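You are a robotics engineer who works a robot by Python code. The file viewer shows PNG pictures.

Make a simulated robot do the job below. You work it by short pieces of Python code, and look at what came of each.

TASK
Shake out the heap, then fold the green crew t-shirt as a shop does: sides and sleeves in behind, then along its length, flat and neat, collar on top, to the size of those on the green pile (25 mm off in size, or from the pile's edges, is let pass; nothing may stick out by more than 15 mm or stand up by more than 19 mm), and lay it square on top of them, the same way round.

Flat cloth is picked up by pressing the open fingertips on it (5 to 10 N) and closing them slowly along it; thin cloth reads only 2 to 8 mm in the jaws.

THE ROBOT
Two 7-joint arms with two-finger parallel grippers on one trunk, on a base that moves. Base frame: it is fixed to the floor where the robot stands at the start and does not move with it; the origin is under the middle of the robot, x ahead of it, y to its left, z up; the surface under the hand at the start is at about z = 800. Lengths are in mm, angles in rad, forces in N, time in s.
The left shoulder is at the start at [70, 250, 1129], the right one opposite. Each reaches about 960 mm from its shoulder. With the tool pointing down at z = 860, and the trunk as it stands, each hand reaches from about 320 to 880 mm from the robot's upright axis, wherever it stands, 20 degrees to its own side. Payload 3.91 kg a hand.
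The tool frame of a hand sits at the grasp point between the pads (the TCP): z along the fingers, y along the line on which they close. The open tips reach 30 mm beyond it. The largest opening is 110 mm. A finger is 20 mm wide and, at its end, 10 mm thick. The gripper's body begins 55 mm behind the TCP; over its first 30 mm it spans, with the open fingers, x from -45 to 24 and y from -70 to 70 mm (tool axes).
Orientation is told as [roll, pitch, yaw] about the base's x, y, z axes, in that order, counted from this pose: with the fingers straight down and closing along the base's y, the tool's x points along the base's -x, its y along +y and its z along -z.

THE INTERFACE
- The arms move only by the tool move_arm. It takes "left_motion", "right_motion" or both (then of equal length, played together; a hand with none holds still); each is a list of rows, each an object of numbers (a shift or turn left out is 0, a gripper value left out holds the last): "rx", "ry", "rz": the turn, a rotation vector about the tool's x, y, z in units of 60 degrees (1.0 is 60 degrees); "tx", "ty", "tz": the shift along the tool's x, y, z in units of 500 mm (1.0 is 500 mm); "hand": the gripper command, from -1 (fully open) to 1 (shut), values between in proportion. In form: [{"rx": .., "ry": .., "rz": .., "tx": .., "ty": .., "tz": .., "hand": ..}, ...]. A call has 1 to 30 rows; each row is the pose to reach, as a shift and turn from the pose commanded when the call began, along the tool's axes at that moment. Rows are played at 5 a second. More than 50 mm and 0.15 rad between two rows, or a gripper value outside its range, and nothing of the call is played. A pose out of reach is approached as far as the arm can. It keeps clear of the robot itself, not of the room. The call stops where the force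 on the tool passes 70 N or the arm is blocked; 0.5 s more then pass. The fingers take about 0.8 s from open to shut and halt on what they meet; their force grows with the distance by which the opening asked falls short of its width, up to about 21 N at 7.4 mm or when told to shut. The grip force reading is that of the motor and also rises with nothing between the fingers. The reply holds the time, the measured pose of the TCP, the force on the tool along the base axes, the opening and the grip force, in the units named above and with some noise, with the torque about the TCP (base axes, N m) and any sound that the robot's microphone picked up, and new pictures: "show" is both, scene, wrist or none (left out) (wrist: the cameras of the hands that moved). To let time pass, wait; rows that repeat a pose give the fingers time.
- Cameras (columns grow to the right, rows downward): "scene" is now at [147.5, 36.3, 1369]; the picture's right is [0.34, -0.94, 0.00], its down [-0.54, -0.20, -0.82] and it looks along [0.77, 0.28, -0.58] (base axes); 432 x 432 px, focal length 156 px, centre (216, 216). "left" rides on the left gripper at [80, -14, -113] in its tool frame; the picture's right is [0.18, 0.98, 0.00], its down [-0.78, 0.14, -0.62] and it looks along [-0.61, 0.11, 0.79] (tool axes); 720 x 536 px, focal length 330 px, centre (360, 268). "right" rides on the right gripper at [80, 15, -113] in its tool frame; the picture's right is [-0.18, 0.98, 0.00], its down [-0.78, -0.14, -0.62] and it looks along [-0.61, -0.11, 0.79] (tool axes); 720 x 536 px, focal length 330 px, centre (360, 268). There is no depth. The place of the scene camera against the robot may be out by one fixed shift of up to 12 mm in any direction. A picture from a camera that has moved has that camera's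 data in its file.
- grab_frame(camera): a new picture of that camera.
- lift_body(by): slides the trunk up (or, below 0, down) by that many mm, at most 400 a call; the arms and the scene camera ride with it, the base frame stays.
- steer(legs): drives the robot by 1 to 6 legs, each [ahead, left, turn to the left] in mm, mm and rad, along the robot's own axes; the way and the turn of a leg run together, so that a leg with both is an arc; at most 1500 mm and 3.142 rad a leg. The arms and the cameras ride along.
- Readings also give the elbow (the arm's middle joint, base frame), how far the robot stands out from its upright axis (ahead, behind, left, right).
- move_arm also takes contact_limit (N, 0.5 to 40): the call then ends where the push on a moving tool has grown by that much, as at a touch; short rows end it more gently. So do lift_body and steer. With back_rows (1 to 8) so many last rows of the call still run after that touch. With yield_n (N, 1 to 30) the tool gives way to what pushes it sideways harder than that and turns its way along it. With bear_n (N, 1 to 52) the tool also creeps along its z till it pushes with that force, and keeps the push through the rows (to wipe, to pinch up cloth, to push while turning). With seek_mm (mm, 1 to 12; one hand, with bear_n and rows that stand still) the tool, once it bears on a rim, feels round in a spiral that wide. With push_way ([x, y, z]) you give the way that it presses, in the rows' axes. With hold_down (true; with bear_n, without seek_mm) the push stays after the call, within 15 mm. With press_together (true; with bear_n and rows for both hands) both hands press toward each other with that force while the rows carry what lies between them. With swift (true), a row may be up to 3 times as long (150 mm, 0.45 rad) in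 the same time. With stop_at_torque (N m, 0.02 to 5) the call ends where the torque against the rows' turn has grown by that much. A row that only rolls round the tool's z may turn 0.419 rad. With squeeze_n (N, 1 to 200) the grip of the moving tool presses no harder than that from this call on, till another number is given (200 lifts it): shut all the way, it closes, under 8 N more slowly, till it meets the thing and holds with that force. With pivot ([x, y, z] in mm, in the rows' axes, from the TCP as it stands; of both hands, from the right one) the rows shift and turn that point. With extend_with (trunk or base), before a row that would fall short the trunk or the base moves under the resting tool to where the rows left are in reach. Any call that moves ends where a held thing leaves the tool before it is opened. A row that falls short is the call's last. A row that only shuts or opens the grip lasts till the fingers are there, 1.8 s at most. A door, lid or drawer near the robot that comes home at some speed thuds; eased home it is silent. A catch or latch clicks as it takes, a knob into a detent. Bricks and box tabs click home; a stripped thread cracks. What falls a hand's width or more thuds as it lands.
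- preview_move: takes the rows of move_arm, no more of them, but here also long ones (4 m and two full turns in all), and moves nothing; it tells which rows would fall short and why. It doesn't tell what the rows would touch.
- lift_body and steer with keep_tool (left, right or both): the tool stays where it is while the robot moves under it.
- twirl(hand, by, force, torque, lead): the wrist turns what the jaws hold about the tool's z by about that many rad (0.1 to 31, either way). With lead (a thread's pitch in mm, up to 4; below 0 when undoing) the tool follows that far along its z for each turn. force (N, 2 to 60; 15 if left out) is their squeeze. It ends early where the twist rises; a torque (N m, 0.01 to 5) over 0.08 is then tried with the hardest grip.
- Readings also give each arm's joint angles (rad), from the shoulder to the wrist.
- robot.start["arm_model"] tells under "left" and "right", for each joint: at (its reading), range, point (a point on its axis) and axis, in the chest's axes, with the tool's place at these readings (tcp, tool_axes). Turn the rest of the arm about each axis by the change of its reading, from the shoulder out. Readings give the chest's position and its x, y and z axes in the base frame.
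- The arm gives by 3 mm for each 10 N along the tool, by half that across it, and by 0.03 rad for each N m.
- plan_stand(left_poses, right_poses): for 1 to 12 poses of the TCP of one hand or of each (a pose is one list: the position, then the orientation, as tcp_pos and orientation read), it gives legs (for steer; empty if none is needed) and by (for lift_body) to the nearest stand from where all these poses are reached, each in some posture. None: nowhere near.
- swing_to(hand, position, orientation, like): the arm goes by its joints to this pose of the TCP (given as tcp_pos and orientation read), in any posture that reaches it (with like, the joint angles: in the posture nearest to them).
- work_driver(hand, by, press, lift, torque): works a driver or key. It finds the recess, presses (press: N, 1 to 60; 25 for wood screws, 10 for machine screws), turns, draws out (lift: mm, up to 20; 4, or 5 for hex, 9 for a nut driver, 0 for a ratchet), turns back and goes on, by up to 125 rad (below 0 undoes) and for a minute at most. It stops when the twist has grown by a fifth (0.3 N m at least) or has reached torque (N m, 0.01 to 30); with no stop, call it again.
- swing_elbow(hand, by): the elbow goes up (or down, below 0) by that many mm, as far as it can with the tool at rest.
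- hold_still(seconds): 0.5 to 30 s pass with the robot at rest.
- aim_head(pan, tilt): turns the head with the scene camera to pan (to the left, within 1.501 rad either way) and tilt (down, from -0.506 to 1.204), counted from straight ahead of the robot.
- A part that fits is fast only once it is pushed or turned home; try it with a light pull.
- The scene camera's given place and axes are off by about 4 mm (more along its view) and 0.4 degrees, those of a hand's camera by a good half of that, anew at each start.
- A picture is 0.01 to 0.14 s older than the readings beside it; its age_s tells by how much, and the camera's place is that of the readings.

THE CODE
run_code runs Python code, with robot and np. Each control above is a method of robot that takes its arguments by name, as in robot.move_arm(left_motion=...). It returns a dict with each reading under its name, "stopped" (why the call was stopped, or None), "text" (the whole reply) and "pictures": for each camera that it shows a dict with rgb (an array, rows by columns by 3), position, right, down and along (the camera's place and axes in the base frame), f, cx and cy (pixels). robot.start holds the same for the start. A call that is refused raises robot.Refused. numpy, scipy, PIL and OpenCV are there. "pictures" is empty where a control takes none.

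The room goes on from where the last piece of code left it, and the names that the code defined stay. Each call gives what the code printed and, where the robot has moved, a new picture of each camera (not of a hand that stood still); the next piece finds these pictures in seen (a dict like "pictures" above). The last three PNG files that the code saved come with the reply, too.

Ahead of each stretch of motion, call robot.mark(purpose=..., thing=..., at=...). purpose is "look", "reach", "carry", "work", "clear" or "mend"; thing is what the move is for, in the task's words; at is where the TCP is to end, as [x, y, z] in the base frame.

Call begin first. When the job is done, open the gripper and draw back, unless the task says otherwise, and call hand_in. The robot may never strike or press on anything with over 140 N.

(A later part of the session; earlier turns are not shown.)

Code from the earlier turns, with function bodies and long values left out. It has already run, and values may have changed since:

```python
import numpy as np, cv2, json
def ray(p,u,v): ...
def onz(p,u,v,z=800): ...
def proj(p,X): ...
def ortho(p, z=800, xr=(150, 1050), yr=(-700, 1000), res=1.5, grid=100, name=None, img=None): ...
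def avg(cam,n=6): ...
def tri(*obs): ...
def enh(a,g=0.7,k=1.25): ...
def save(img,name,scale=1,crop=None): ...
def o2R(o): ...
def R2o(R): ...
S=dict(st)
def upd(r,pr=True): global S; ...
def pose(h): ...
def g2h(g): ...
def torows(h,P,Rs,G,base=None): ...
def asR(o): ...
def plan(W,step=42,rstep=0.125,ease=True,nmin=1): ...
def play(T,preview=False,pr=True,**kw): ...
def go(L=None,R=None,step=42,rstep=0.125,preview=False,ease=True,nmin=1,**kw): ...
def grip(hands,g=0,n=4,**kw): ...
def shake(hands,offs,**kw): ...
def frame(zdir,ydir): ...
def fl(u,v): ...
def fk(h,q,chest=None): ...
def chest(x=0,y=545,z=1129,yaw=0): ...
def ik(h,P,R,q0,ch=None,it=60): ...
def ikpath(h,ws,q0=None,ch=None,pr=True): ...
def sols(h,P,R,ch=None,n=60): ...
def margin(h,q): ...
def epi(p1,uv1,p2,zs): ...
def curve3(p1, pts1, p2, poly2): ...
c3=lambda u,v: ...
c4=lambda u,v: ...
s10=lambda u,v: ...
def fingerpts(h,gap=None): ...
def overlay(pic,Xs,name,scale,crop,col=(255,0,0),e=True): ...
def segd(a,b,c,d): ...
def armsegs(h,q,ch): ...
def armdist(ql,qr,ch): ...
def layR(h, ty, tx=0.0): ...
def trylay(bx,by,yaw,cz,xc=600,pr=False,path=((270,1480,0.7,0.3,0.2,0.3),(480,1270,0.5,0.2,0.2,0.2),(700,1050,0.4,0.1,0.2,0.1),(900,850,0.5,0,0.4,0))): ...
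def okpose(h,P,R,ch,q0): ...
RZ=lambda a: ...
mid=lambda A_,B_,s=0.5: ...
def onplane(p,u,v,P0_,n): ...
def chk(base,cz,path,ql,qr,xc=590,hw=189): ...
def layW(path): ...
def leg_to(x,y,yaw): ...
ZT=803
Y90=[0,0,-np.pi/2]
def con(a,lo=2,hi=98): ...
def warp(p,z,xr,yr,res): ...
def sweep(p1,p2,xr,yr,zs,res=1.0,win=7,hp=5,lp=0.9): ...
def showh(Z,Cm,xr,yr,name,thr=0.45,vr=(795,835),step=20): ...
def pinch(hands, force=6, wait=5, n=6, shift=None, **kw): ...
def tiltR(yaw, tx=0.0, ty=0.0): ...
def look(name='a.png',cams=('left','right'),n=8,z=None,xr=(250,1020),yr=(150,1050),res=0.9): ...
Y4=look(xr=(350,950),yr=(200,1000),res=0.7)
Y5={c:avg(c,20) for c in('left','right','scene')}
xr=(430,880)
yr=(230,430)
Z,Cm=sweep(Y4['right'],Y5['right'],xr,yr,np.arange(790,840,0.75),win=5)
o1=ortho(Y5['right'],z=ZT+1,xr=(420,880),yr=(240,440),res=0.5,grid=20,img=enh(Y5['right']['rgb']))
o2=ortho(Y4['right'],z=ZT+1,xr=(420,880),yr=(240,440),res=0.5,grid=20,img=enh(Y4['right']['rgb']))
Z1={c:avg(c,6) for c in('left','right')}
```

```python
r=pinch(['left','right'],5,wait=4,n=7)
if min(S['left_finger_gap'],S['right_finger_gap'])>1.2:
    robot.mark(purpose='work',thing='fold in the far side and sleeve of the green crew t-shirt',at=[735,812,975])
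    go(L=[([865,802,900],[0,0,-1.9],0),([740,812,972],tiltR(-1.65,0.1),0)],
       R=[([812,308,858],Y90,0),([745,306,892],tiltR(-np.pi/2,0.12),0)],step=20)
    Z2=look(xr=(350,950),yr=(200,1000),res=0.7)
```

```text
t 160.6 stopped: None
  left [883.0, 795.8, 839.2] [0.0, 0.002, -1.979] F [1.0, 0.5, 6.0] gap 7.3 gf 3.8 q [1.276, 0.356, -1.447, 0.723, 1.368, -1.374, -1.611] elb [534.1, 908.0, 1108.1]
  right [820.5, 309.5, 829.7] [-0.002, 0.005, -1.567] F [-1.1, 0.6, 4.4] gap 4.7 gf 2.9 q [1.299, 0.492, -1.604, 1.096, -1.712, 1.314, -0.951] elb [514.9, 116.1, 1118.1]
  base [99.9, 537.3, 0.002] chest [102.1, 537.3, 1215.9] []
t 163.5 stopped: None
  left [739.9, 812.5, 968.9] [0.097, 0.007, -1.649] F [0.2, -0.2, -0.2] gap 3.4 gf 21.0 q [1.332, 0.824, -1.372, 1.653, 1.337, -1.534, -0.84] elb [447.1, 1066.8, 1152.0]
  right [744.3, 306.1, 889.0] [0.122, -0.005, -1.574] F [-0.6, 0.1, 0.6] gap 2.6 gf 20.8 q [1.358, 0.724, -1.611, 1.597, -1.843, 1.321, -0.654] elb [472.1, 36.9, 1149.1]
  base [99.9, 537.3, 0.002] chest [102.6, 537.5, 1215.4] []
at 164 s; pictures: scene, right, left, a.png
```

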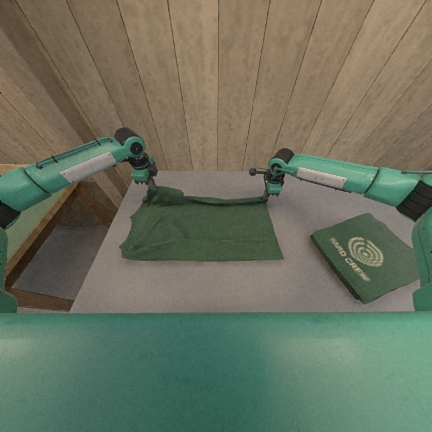

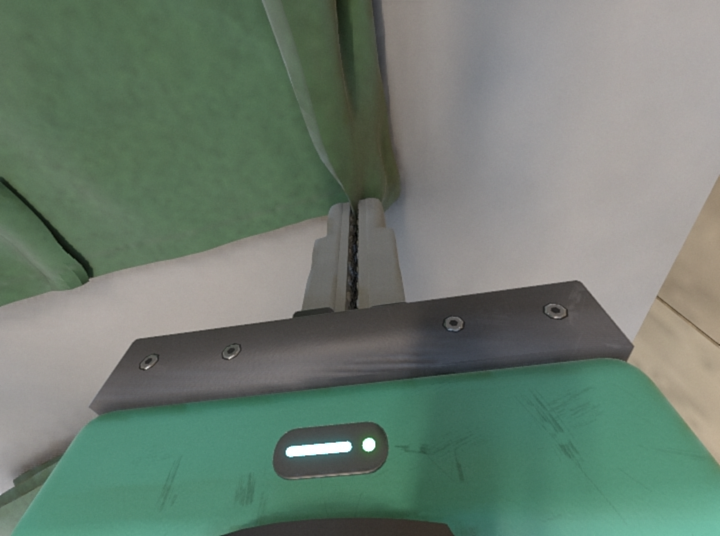

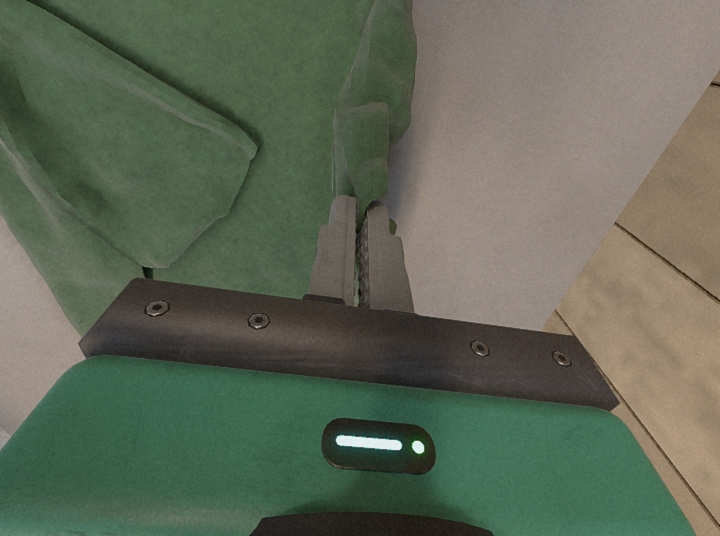

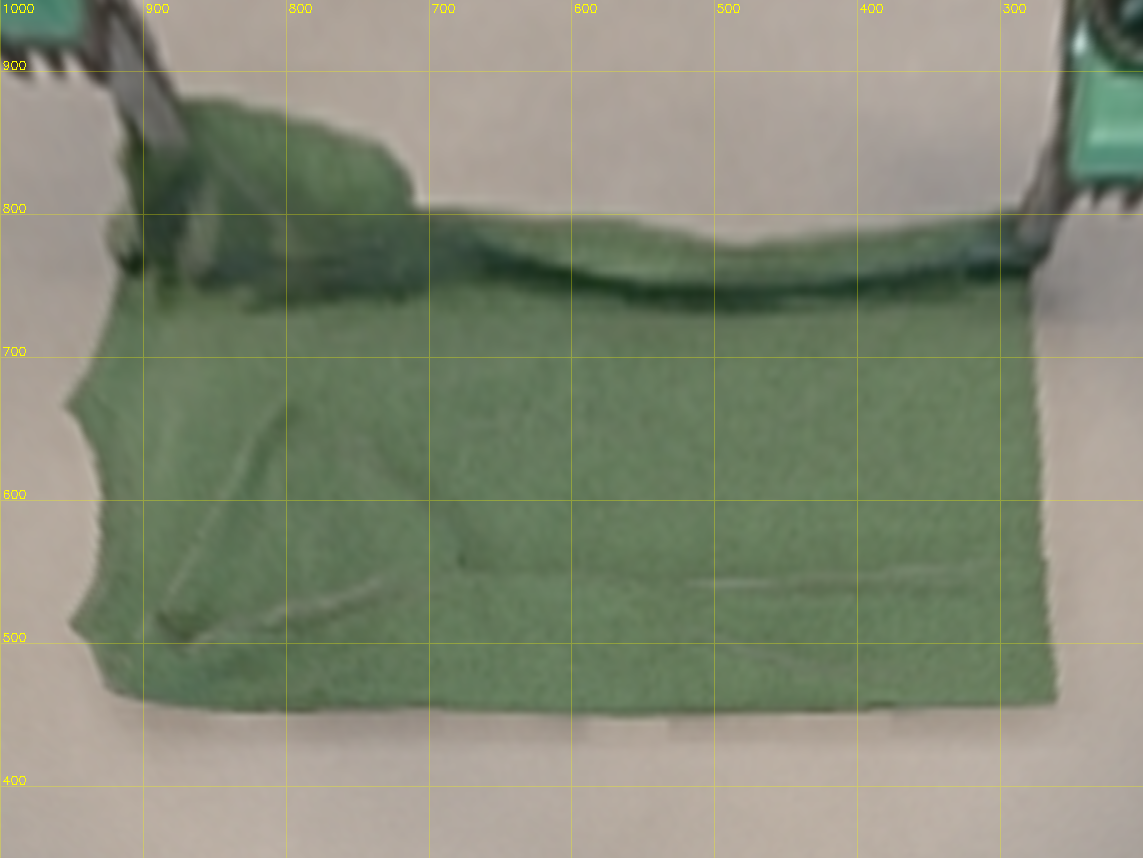

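```python
robot.mark(purpose='work',thing='fold in the far side and sleeve of the green crew t-shirt',at=[590,822,868])
go(L=[([655,818,940],tiltR(-1.45,0.25),0),([590,822,868],tiltR(-1.3,0.4),0)],
   R=[([692,305,876],tiltR(-np.pi/2,0.3),0),([648,305,846],tiltR(-np.pi/2,0.43),0)],step=18)
Z3=look(xr=(350,950),yr=(200,1000),res=0.7)
o1=ortho(Z3['left'],z=ZT+12,xr=(420,820),yr=(600,950),res=0.55,grid=50,img=con(Z3['left']['rgb']))
o2=ortho(Z3['right'],z=ZT+3,xr=(420,820),yr=(200,450),res=0.55,grid=50,img=enh(Z3['right']['rgb'],0.6,1.25))
save(np.hstack([o1,o2]),'b.png')
```

```text
t 167.7 stopped: None
  left [590.9, 821.2, 867.2] [0.382, -0.117, -1.3] F [-0.1, 0.0, 0.5] gap 3.4 gf 20.4 q [1.002, 1.115, -1.449, 2.192, 0.763, -1.23, -0.082] elb [332.9, 1137.1, 1114.8]
  right [648.3, 305.4, 846.4] [0.428, 0.003, -1.572] F [-0.6, 0.0, 0.5] gap 2.3 gf 21.1 q [1.204, 0.908, -1.681, 2.016, -2.386, 1.175, -0.258] elb [410.1, -16.3, 1121.0]
  base [99.9, 537.3, 0.002] chest [101.0, 537.6, 1216.7] []
at 168 s; pictures: scene, right, left, a.png, b.png
```

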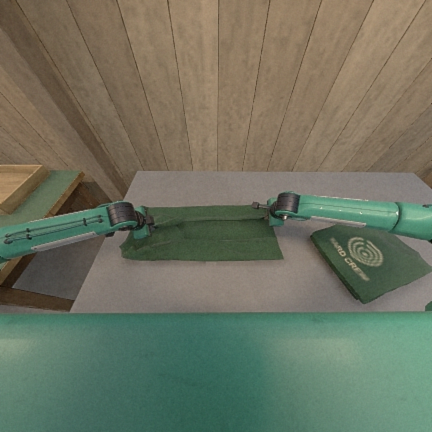

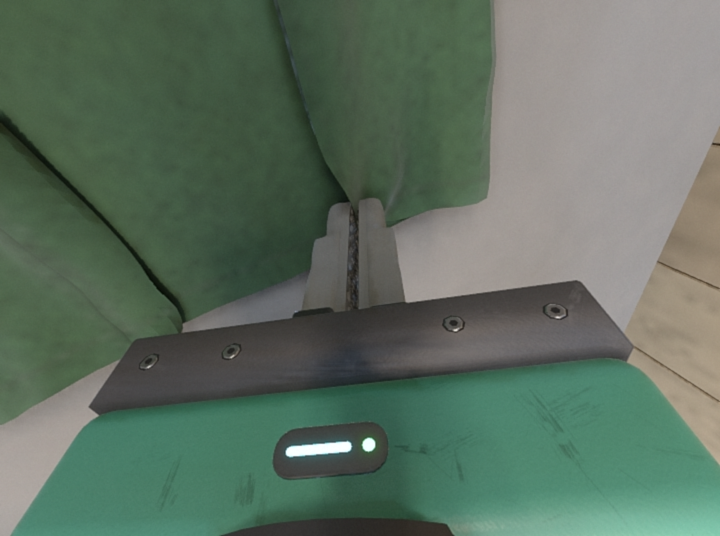

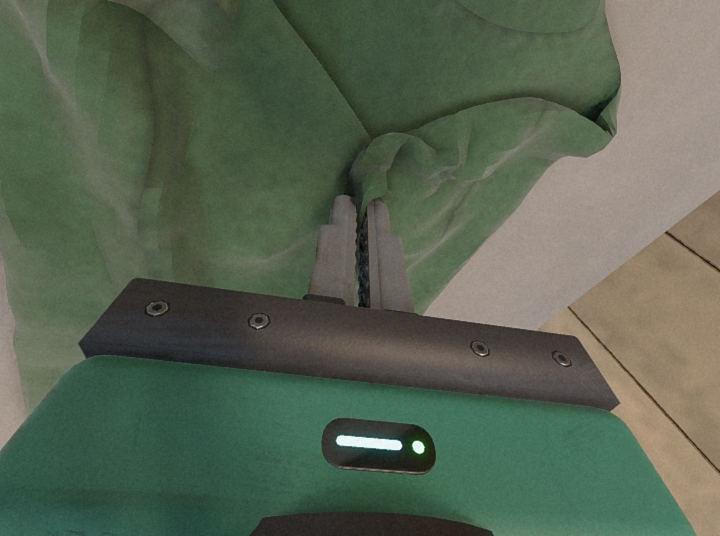

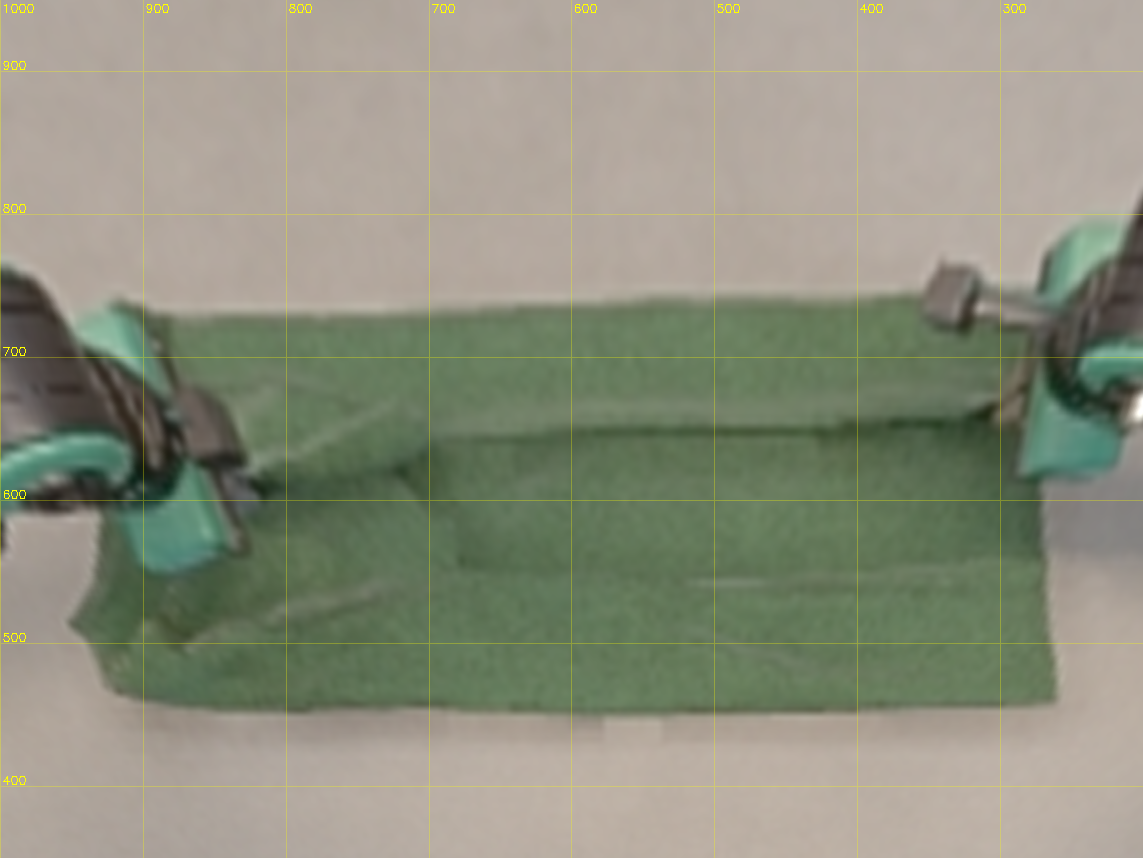

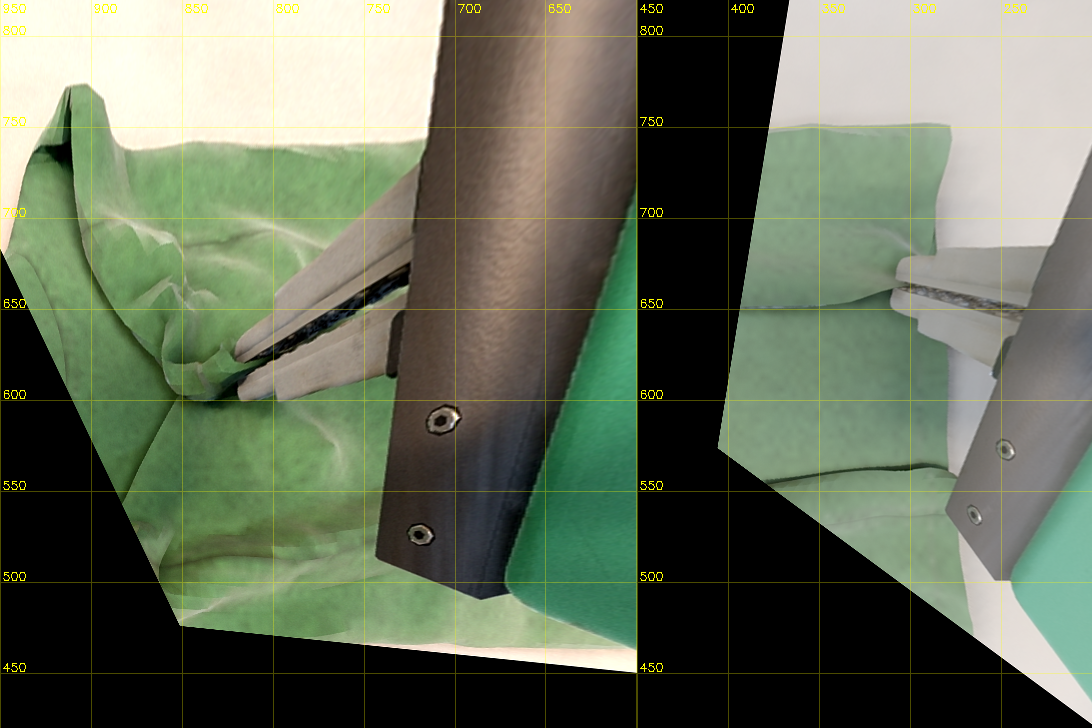

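```python
robot.mark(purpose='work',thing='fold in the far side and sleeve of the green crew t-shirt',at=[562,795,866])
go(L=[([562,795,866],tiltR(-1.1,0.35,0.1),0)],R=[([620,305,843],tiltR(-np.pi/2,0.45),0)],step=10)
Z4=look(xr=(350,950),yr=(200,1000),res=0.7)
o1=ortho(Z4['left'],z=ZT+12,xr=(420,820),yr=(600,950),res=0.55,grid=50,img=con(Z4['left']['rgb']))
o2=ortho(Z4['right'],z=ZT+3,xr=(420,820),yr=(200,450),res=0.55,grid=50,img=enh(Z4['right']['rgb'],0.6,1.25))
save(np.hstack([o1,o2]),'b.png')
```

```text
t 169.2 stopped: None
  left [561.8, 795.4, 866.1] [0.357, -0.073, -1.101] F [0.2, -0.1, 0.2] gap 3.4 gf 20.7 q [0.997, 1.023, -1.468, 2.253, 0.724, -1.447, 0.199] elb [358.0, 1117.9, 1096.0]
  right [620.3, 304.6, 842.6] [0.45, -0.004, -1.572] F [-0.3, 0.2, 0.7] gap 2.3 gf 21.2 q [1.194, 0.935, -1.719, 2.098, -2.468, 1.19, -0.185] elb [400.0, -24.1, 1121.0]
  base [99.9, 537.3, 0.002] chest [100.9, 537.4, 1216.3] []
at 169 s; pictures: scene, right, left, a.png, b.png
```

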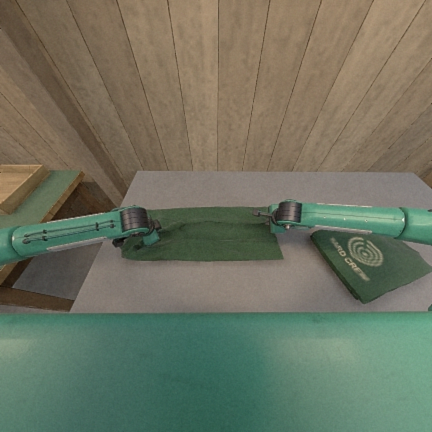

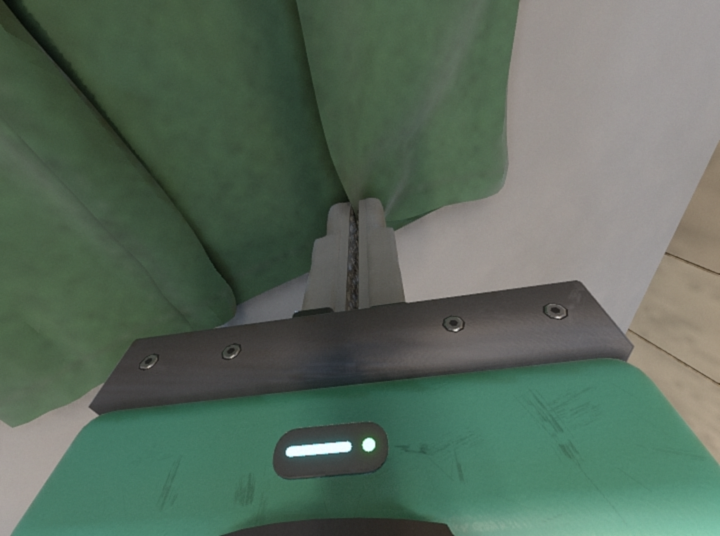

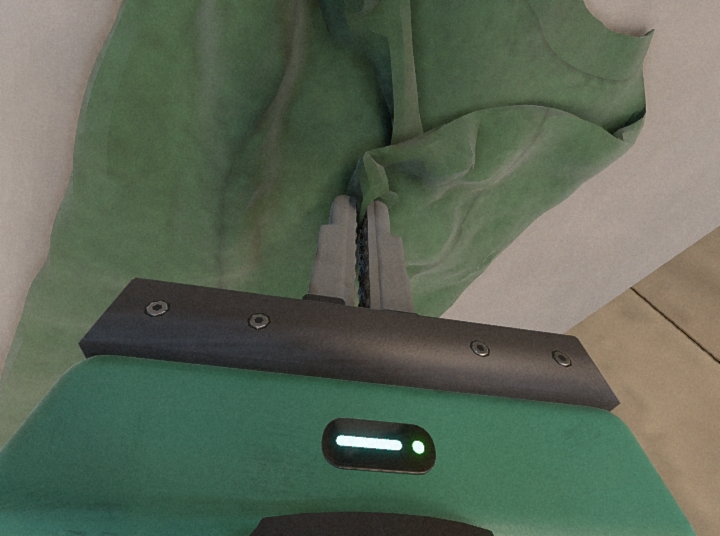

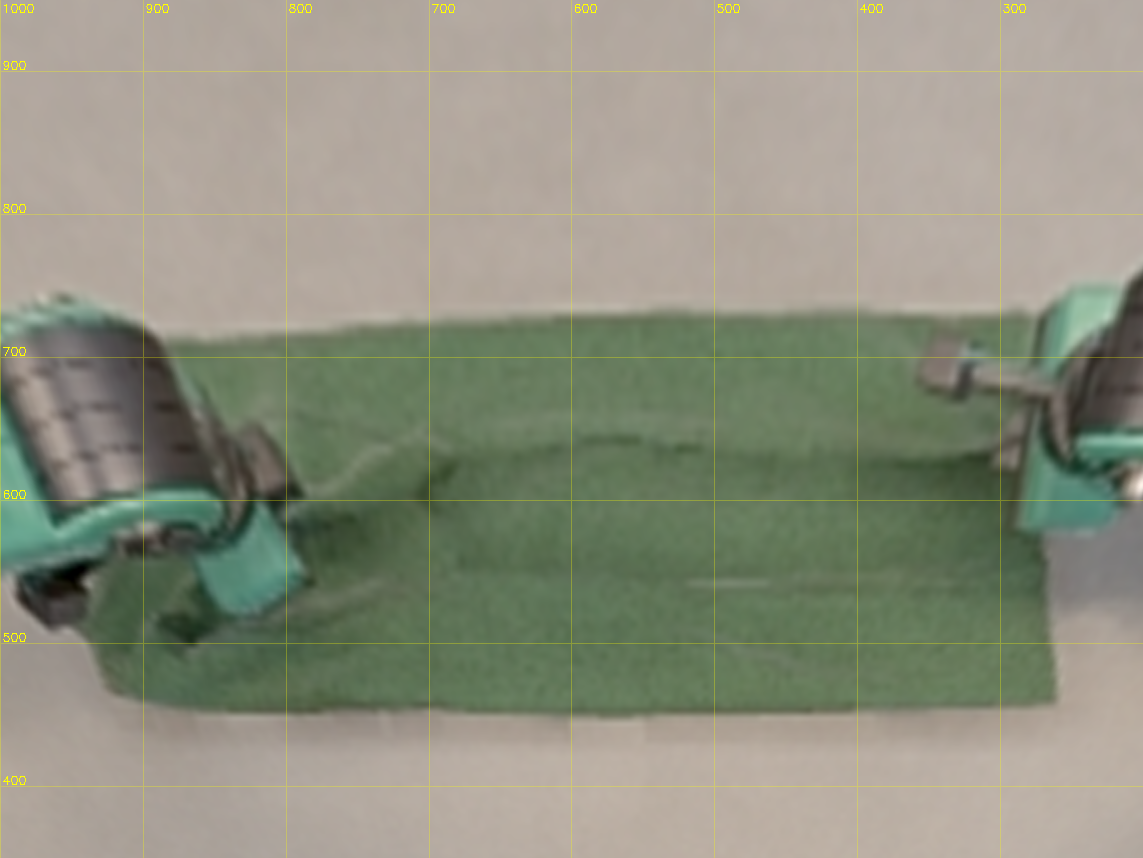

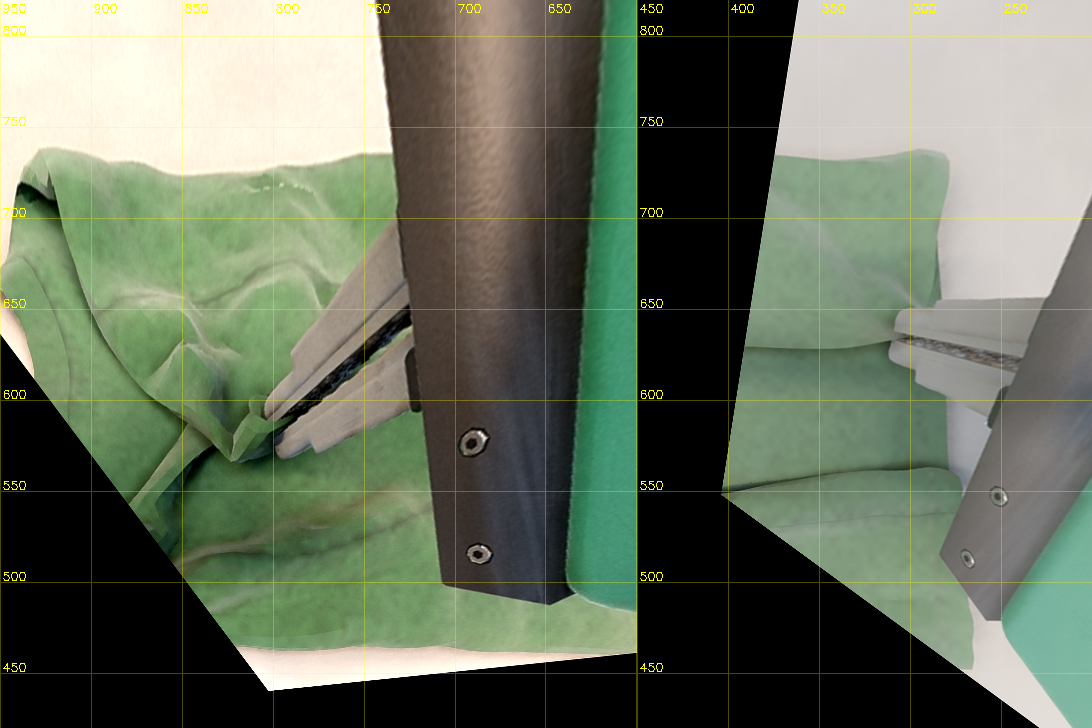

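```python
robot.mark(purpose='clear',thing='far side of the green crew t-shirt',at=[560,810,1010])
go(L=[([566,797,859],tiltR(-1.1,0.35,0.1),30)],R=[([620,305,841],tiltR(-np.pi/2,0.45),24)],step=3,nmin=3)
go(L=[([545,792,900],tiltR(-1.15,0.3,0.08),32),([560,830,1020],[0,0,-1.5],40)],R=[([598,305,880],tiltR(-np.pi/2,0.4),28),([560,300,980],Y90,40)],step=35)
Z5=look(xr=(350,950),yr=(200,1000),res=0.7,n=16)
ortho(Z5['left'],z=ZT+14,xr=(420,780),yr=(600,980),res=0.4,grid=50,img=con(Z5['left']['rgb']),name='b.png');
```

```text
t 170.8 stopped: None
  left [565.6, 796.8, 858.8] [0.36, -0.073, -1.101] F [0.4, -0.2, 0.2] gap 30.4 gf 0.1 q [0.988, 1.019, -1.471, 2.232, 0.712, -1.429, 0.192] elb [357.9, 1117.1, 1094.2]
  right [619.9, 304.9, 841.6] [0.45, 0.003, -1.564] F [-1.0, 0.2, 0.5] gap 24.7 gf 0.0 q [1.19, 0.941, -1.717, 2.098, -2.468, 1.176, -0.192] elb [399.1, -25.0, 1119.9]
  base [99.9, 537.3, 0.002] chest [100.8, 537.3, 1216.3] []
t 173.4 stopped: None
  left [559.9, 831.1, 1020.0] [-0.002, -0.009, -1.501] F [0.2, -0.1, -0.2] gap 40.3 gf 0.0 q [1.314, 1.126, -1.283, 2.183, 1.515, -1.67, -0.461] elb [351.9, 1139.7, 1173.0]
  right [560.0, 300.4, 979.0] [0.0, -0.003, -1.573] F [-0.1, -0.5, 0.2] gap 39.8 gf 0.2 q [1.45, 0.986, -1.566, 2.182, -1.684, 1.532, -0.374] elb [402.2, -35.9, 1187.0]
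  base [99.9, 537.3, 0.002] chest [101.1, 537.4, 1215.4] []
at 173 s; pictures: scene, right, left, a.png, b.png
```

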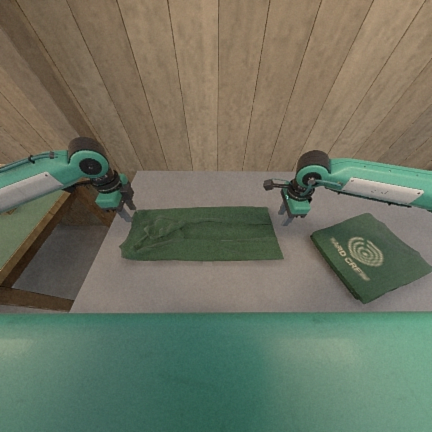

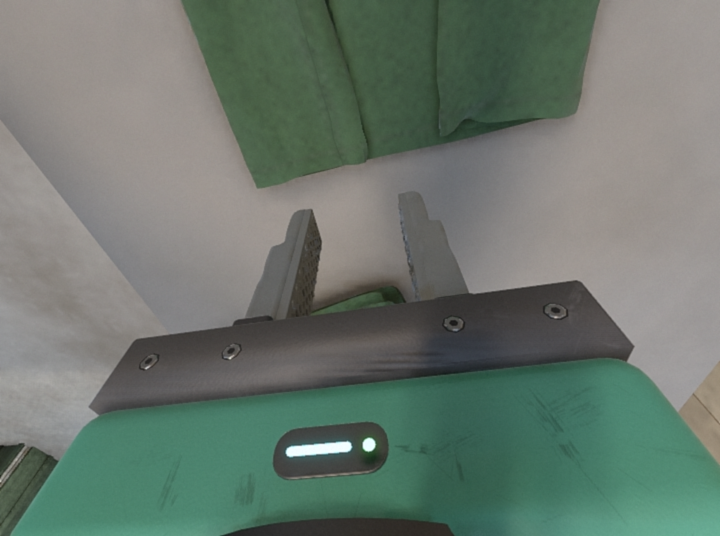

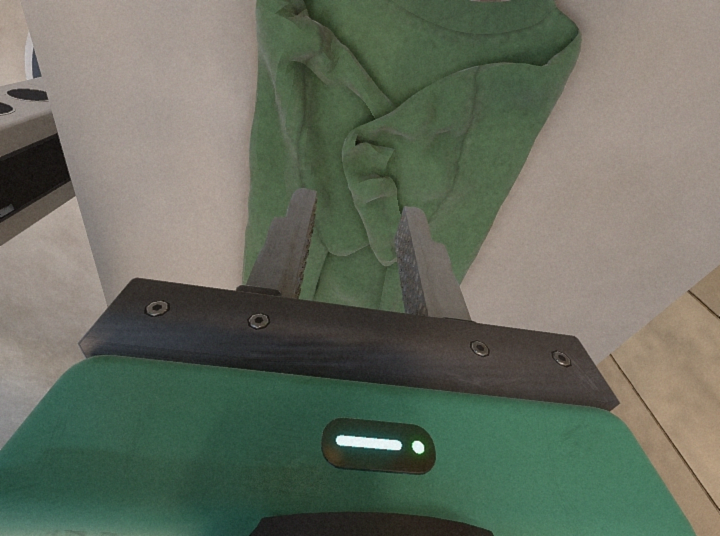

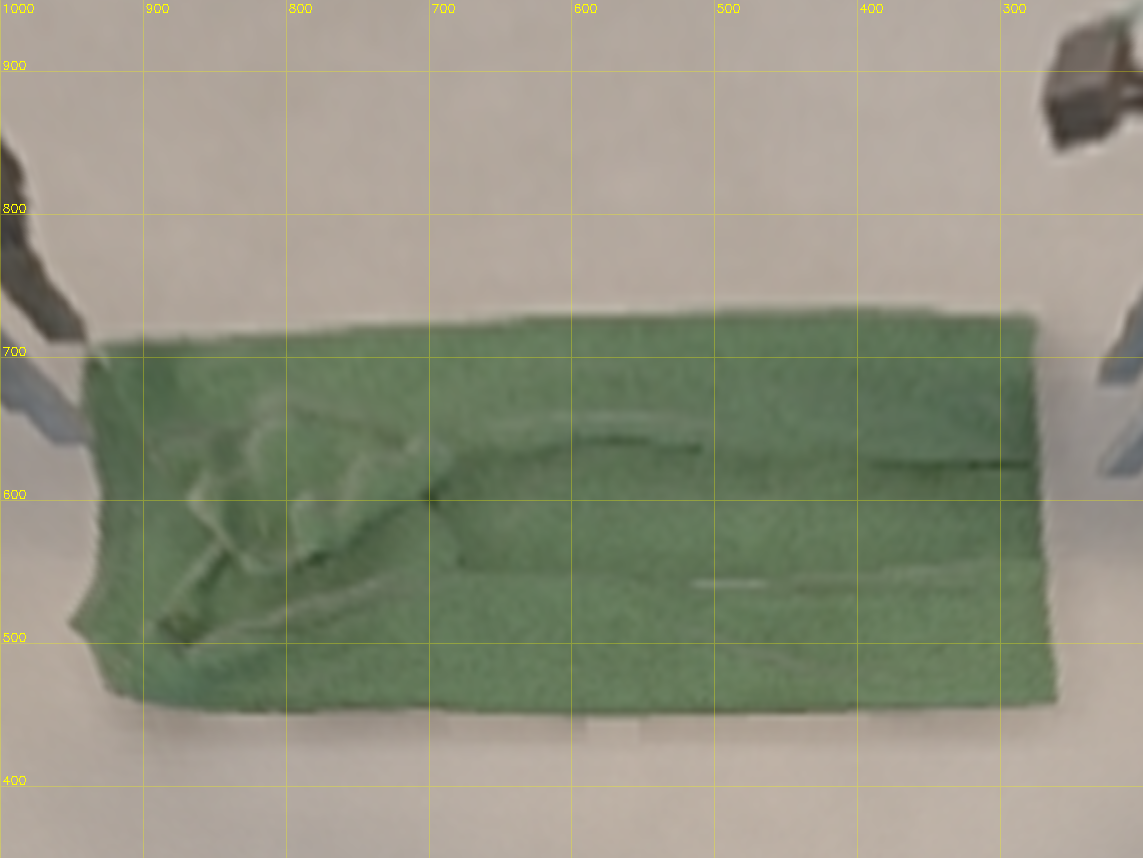

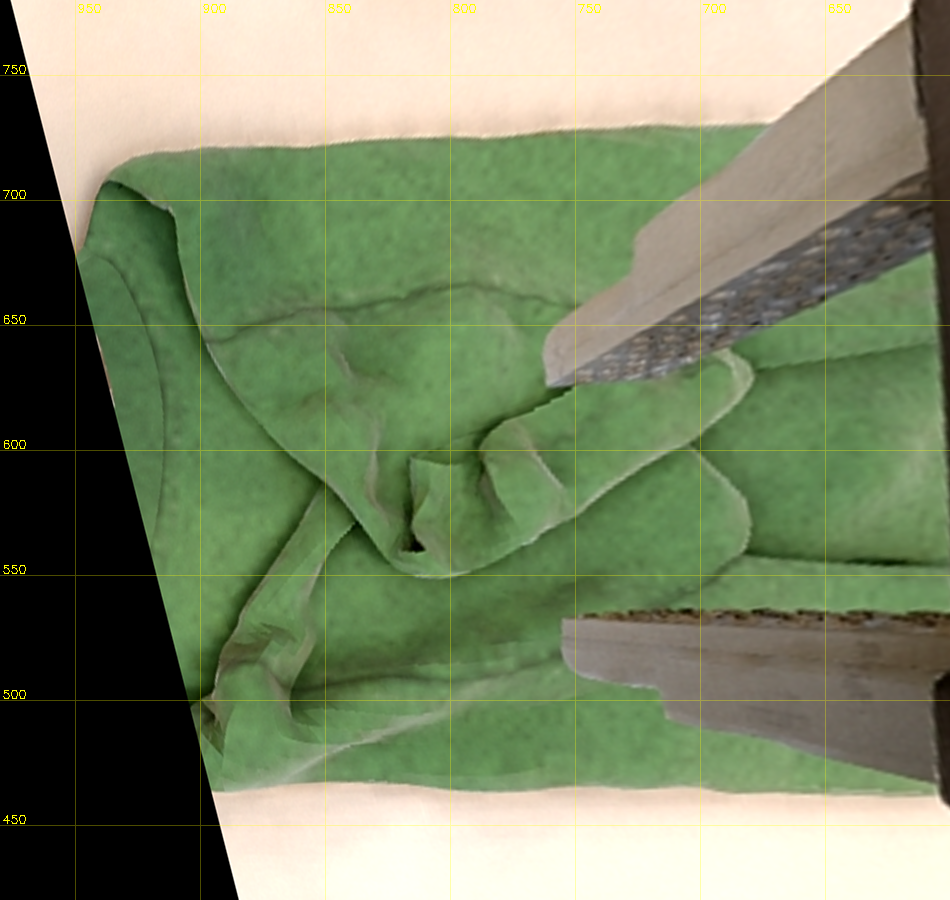

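```python
robot.mark(purpose='reach',thing='folded-back cuff of the green crew t-shirt',at=[615,835,965])
go(L=[([615,835,965],Y90,38)],step=30)
Z6={c:avg(c,20) for c in('left',)}
xr=(440,750); yr=(680,930)
Z,Cm=sweep(Z5['left'],Z6['left'],xr,yr,np.arange(795,860,0.75),win=4,hp=4); showh(Z,Cm,xr,yr,'a.png',vr=(800,850),thr=0.5,step=12)
save(con(Z6['left']['rgb'][0:300,100:560]),'b.png',2.6)
```

```text
t 174.7 stopped: None
  left [614.9, 835.0, 964.8] [-0.002, 0.007, -1.567] F [0.0, 0.0, 0.8] gap 37.2 gf 0.1 q [1.246, 1.037, -1.333, 2.0, 1.398, -1.602, -0.625] elb [378.1, 1120.9, 1150.0]
  right [559.3, 300.5, 978.2] [0.0, -0.003, -1.573] F [-0.2, -0.4, 0.3] gap 39.8 gf 0.0 q [1.449, 0.986, -1.566, 2.183, -1.686, 1.532, -0.372] elb [402.2, -35.9, 1187.0]
  base [99.9, 537.3, 0.002] chest [101.2, 537.4, 1215.4] []
at 175 s; pictures: scene, left, a.png, b.png
```

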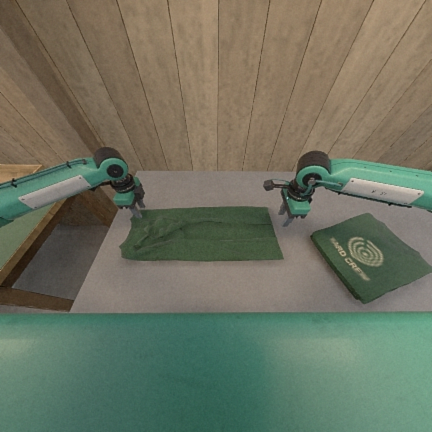

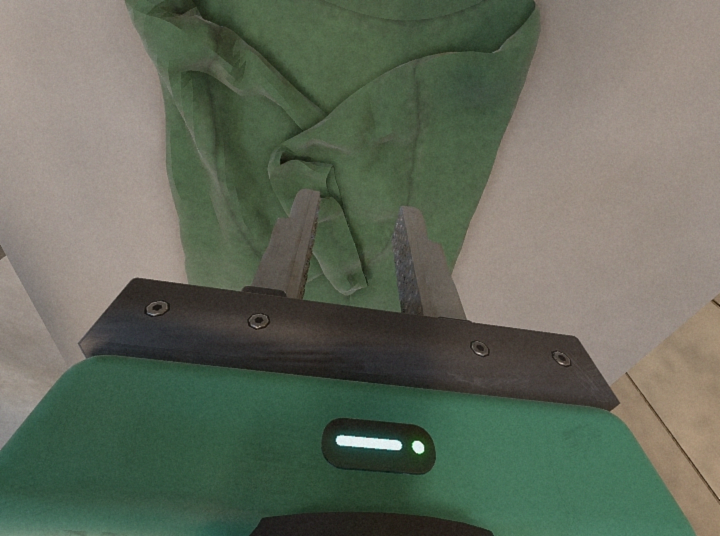

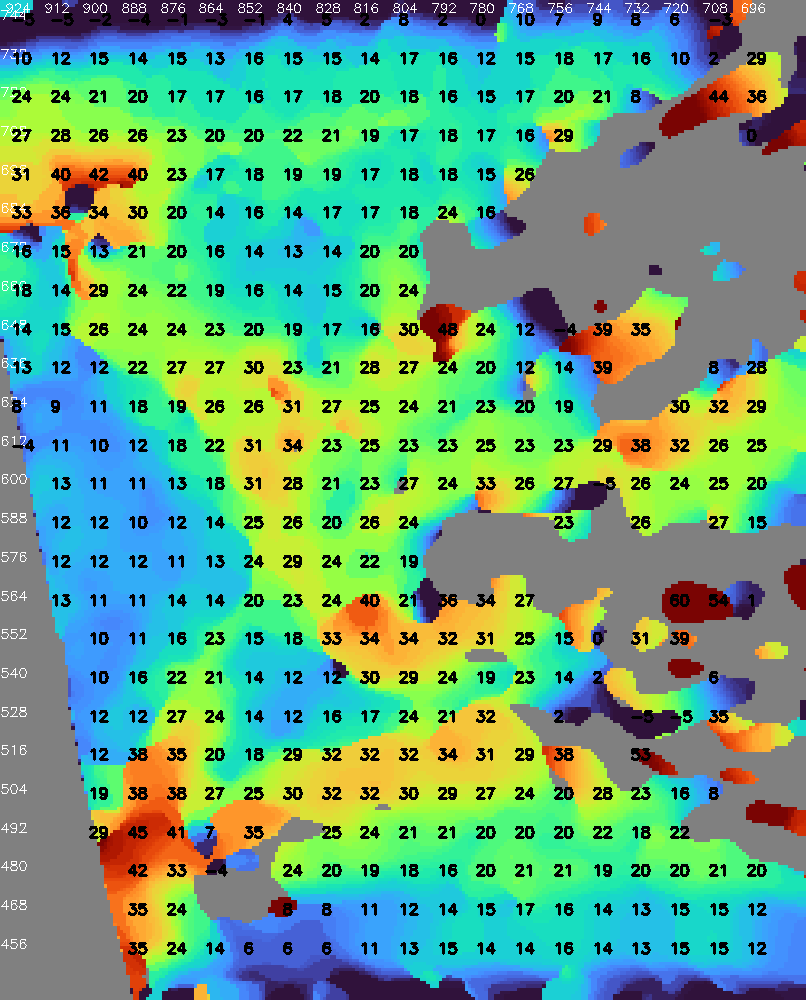

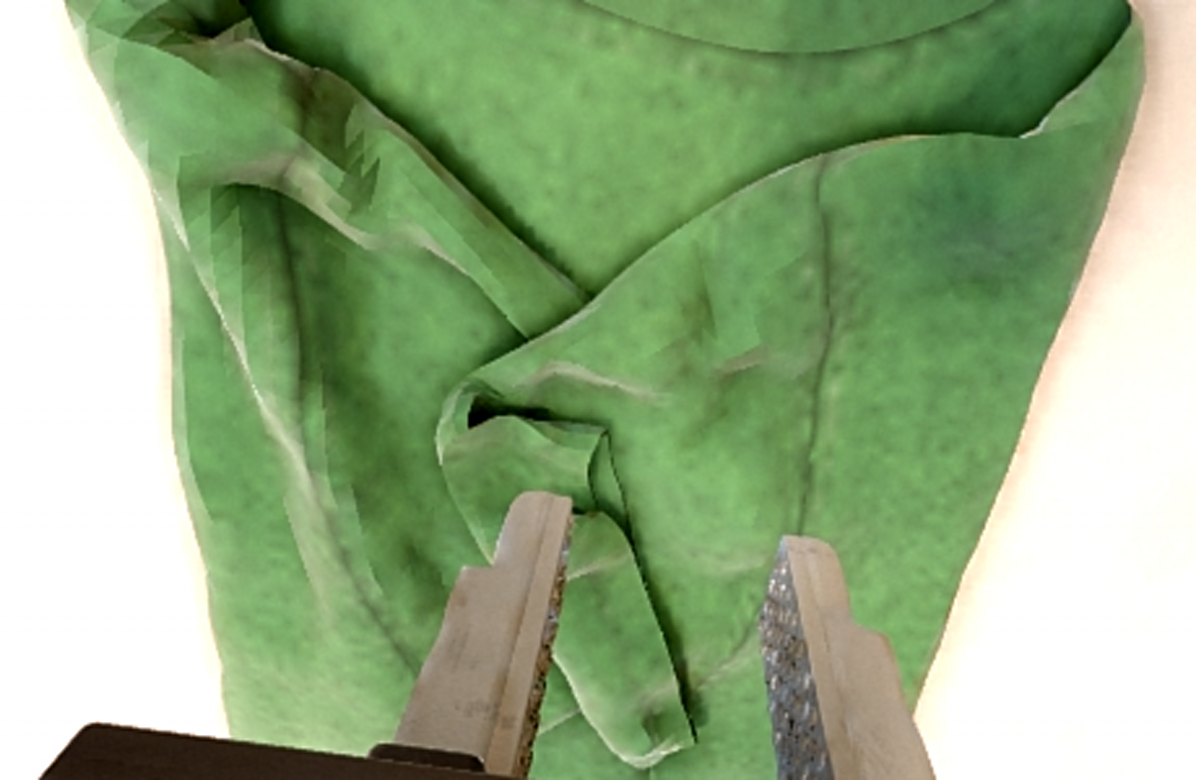

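```python
print(tri((Z5['left'],*proj(Z5['left'],[596,815,ZT+14])),(Z6['left'],100+606/2.6,431/2.6)))
yw=-1.3; cy=o2R([0,0,yw])[:,1]
c0=np.array([587,799,848.])
robot.mark(purpose='reach',thing='folded-back cuff of the green crew t-shirt',at=[float(x) for x in c0])
go(L=[(c0+[0,0,35],[0,0,yw],38),(c0,[0,0,yw],38)],step=25)
Z7={c:avg(c,8) for c in('left',)}
save(con(Z7['left']['rgb'][0:320,160:560]),'b.png',2.8)
```

```text
(array([596.4, 814.3, 814.4]), [0.1, 0.1])
t 176.5 stopped: None
  left [587.5, 798.3, 847.8] [0.002, -0.002, -1.309] F [0.2, -0.2, 0.4] gap 37.2 gf 0.1 q [1.054, 0.963, -1.429, 1.993, 1.182, -1.429, -0.271] elb [382.0, 1103.9, 1098.0]
  right [559.4, 300.3, 978.1] [0.0, -0.003, -1.573] F [0.1, -0.4, 0.4] gap 39.8 gf 0.0 q [1.447, 0.986, -1.566, 2.183, -1.688, 1.531, -0.372] elb [401.9, -35.9, 1187.8]
  base [99.9, 537.3, 0.002] chest [101.3, 537.2, 1216.6] []
at 177 s; pictures: scene, left, b.png
```

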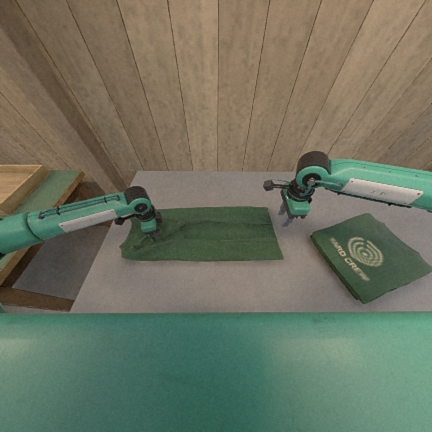

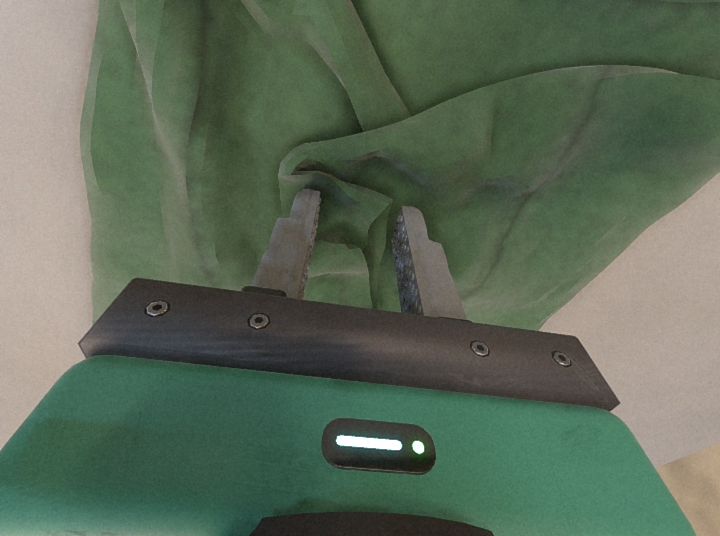

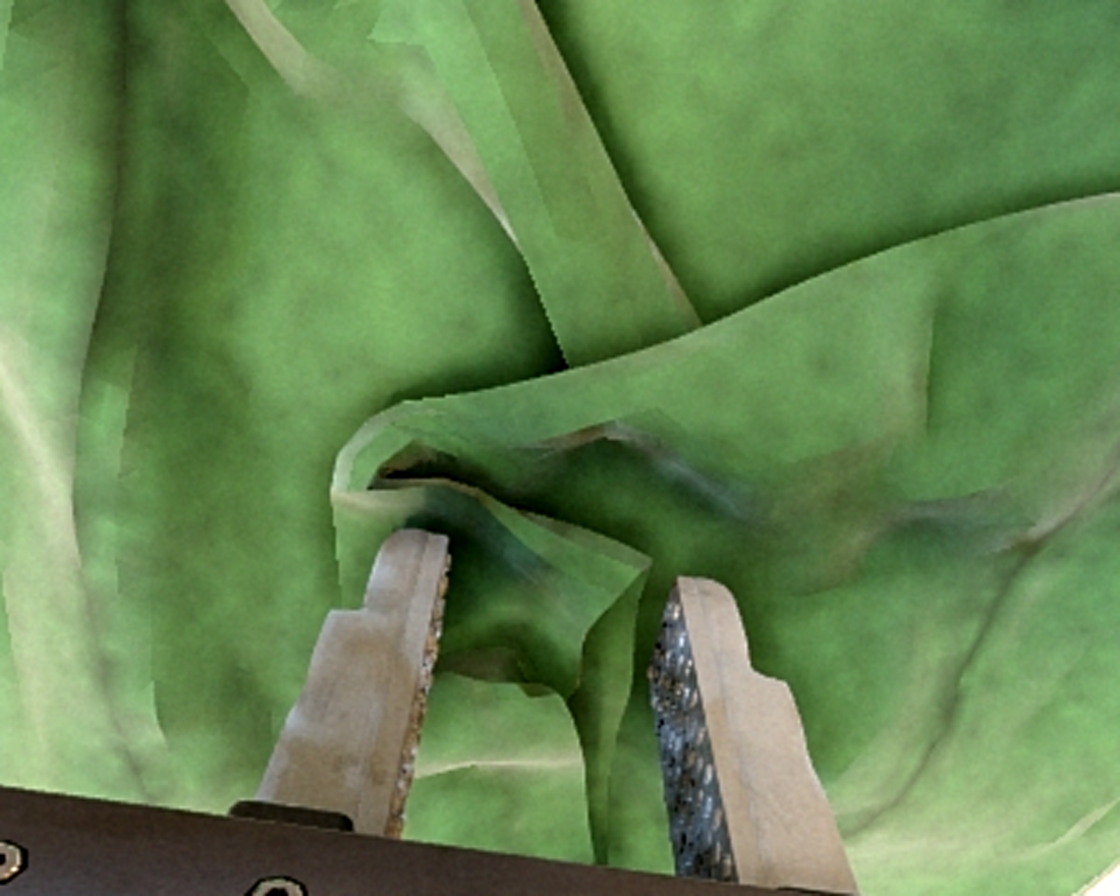

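```python
c1=c0+[0,0,-4]
Pz=[c1]+[c1-cy*(38-max(g,5))/2 for g in(32,26,20,14,7,0,0,0)]
play({'left':(np.array(Pz),np.array([o2R([0,0,yw])]*9),np.array([38,32,26,20,14,7,0,0,0.]))})
Z8={c:avg(c,8) for c in('left',)}
save(con(Z8['left']['rgb'][0:320,160:560]),'b.png',2.8)
```

```text
t 178.7 stopped: None
  left [571.2, 794.5, 844.6] [-0.002, 0.0, -1.293] F [0.8, -0.1, 1.0] gap 3.6 gf 21.2 q [1.035, 0.974, -1.433, 2.035, 1.164, -1.429, -0.223] elb [377.0, 1105.8, 1095.9]
  right [559.5, 300.3, 978.1] [0.0, -0.003, -1.573] F [0.0, -0.3, 0.5] gap 39.8 gf 0.1 q [1.447, 0.986, -1.566, 2.182, -1.688, 1.531, -0.372] elb [401.9, -35.9, 1187.8]
  base [99.9, 537.3, 0.002] chest [101.3, 537.2, 1216.6] []
at 179 s; pictures: scene, left, b.png
```

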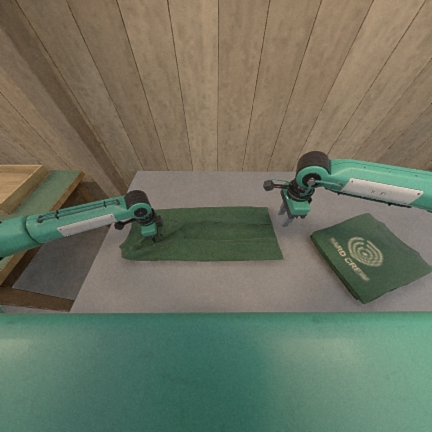

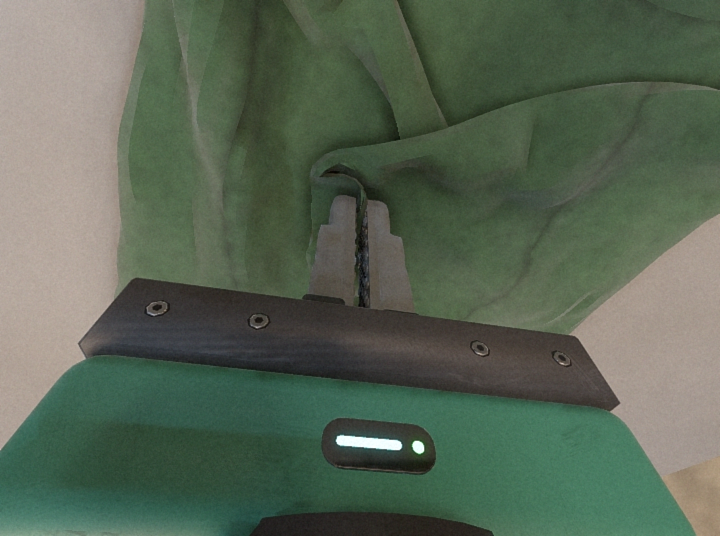

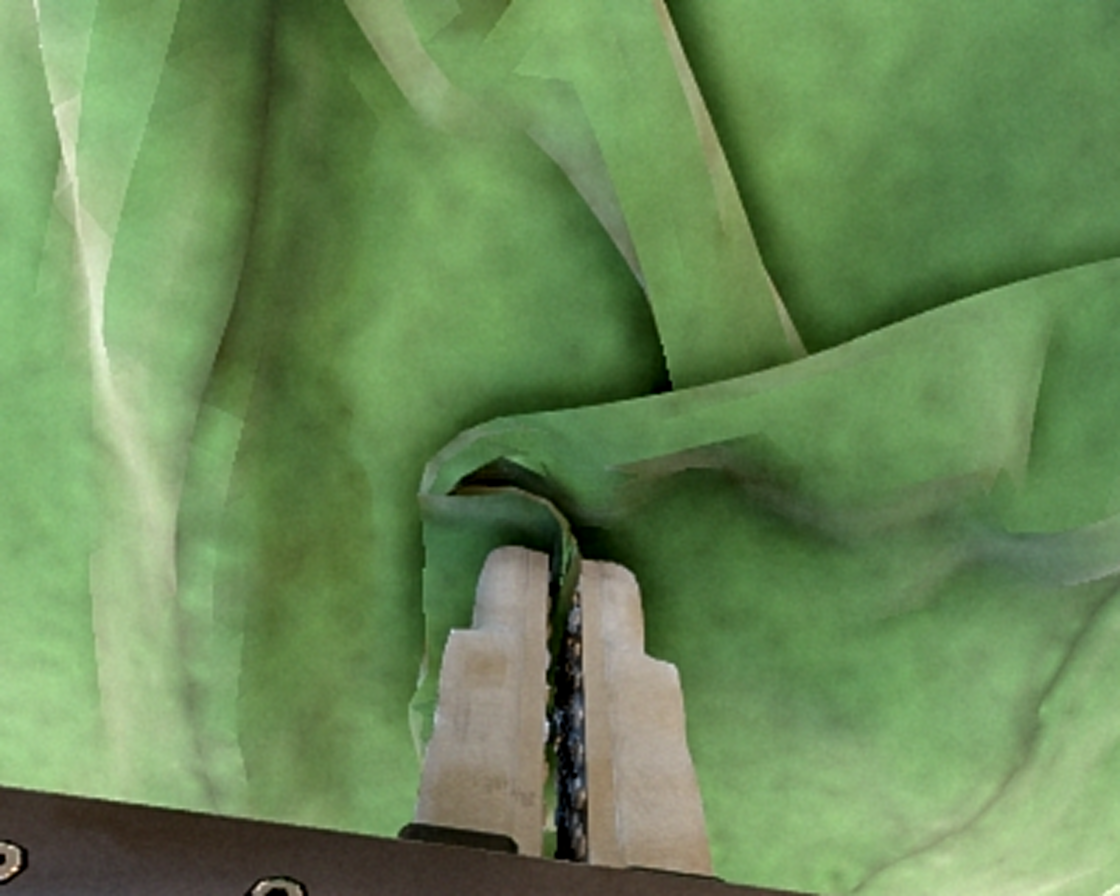

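```python
robot.mark(purpose='work',thing='smooth out the far sleeve of the green crew t-shirt',at=[503,778,855])
go(L=[([562,793,868],tiltR(-1.25,0.1),0),([530,786,872],tiltR(-1.15,0.3,0.08),0),([503,778,855],tiltR(-1.1,0.42,0.15),0)],step=13)
Z9=look(xr=(350,950),yr=(200,1000),res=0.7)
save(con(Z9['left']['rgb'][0:320,160:720]),'b.png',2)
```

```text
t 181.6 stopped: None
  left [502.9, 778.7, 854.6] [0.44, -0.068, -1.1] F [0.7, -0.1, 0.1] gap 3.4 gf 21.1 q [0.908, 1.002, -1.539, 2.398, 0.499, -1.566, 0.358] elb [351.1, 1113.0, 1072.8]
  right [559.6, 300.2, 978.0] [0.0, -0.003, -1.573] F [-0.1, -0.3, 0.3] gap 39.8 gf 0.0 q [1.449, 0.986, -1.566, 2.182, -1.684, 1.532, -0.372] elb [401.9, -36.0, 1187.1]
  base [99.9, 537.3, 0.002] chest [100.8, 536.9, 1215.3] []
at 182 s; pictures: scene, left, a.png, b.png
```

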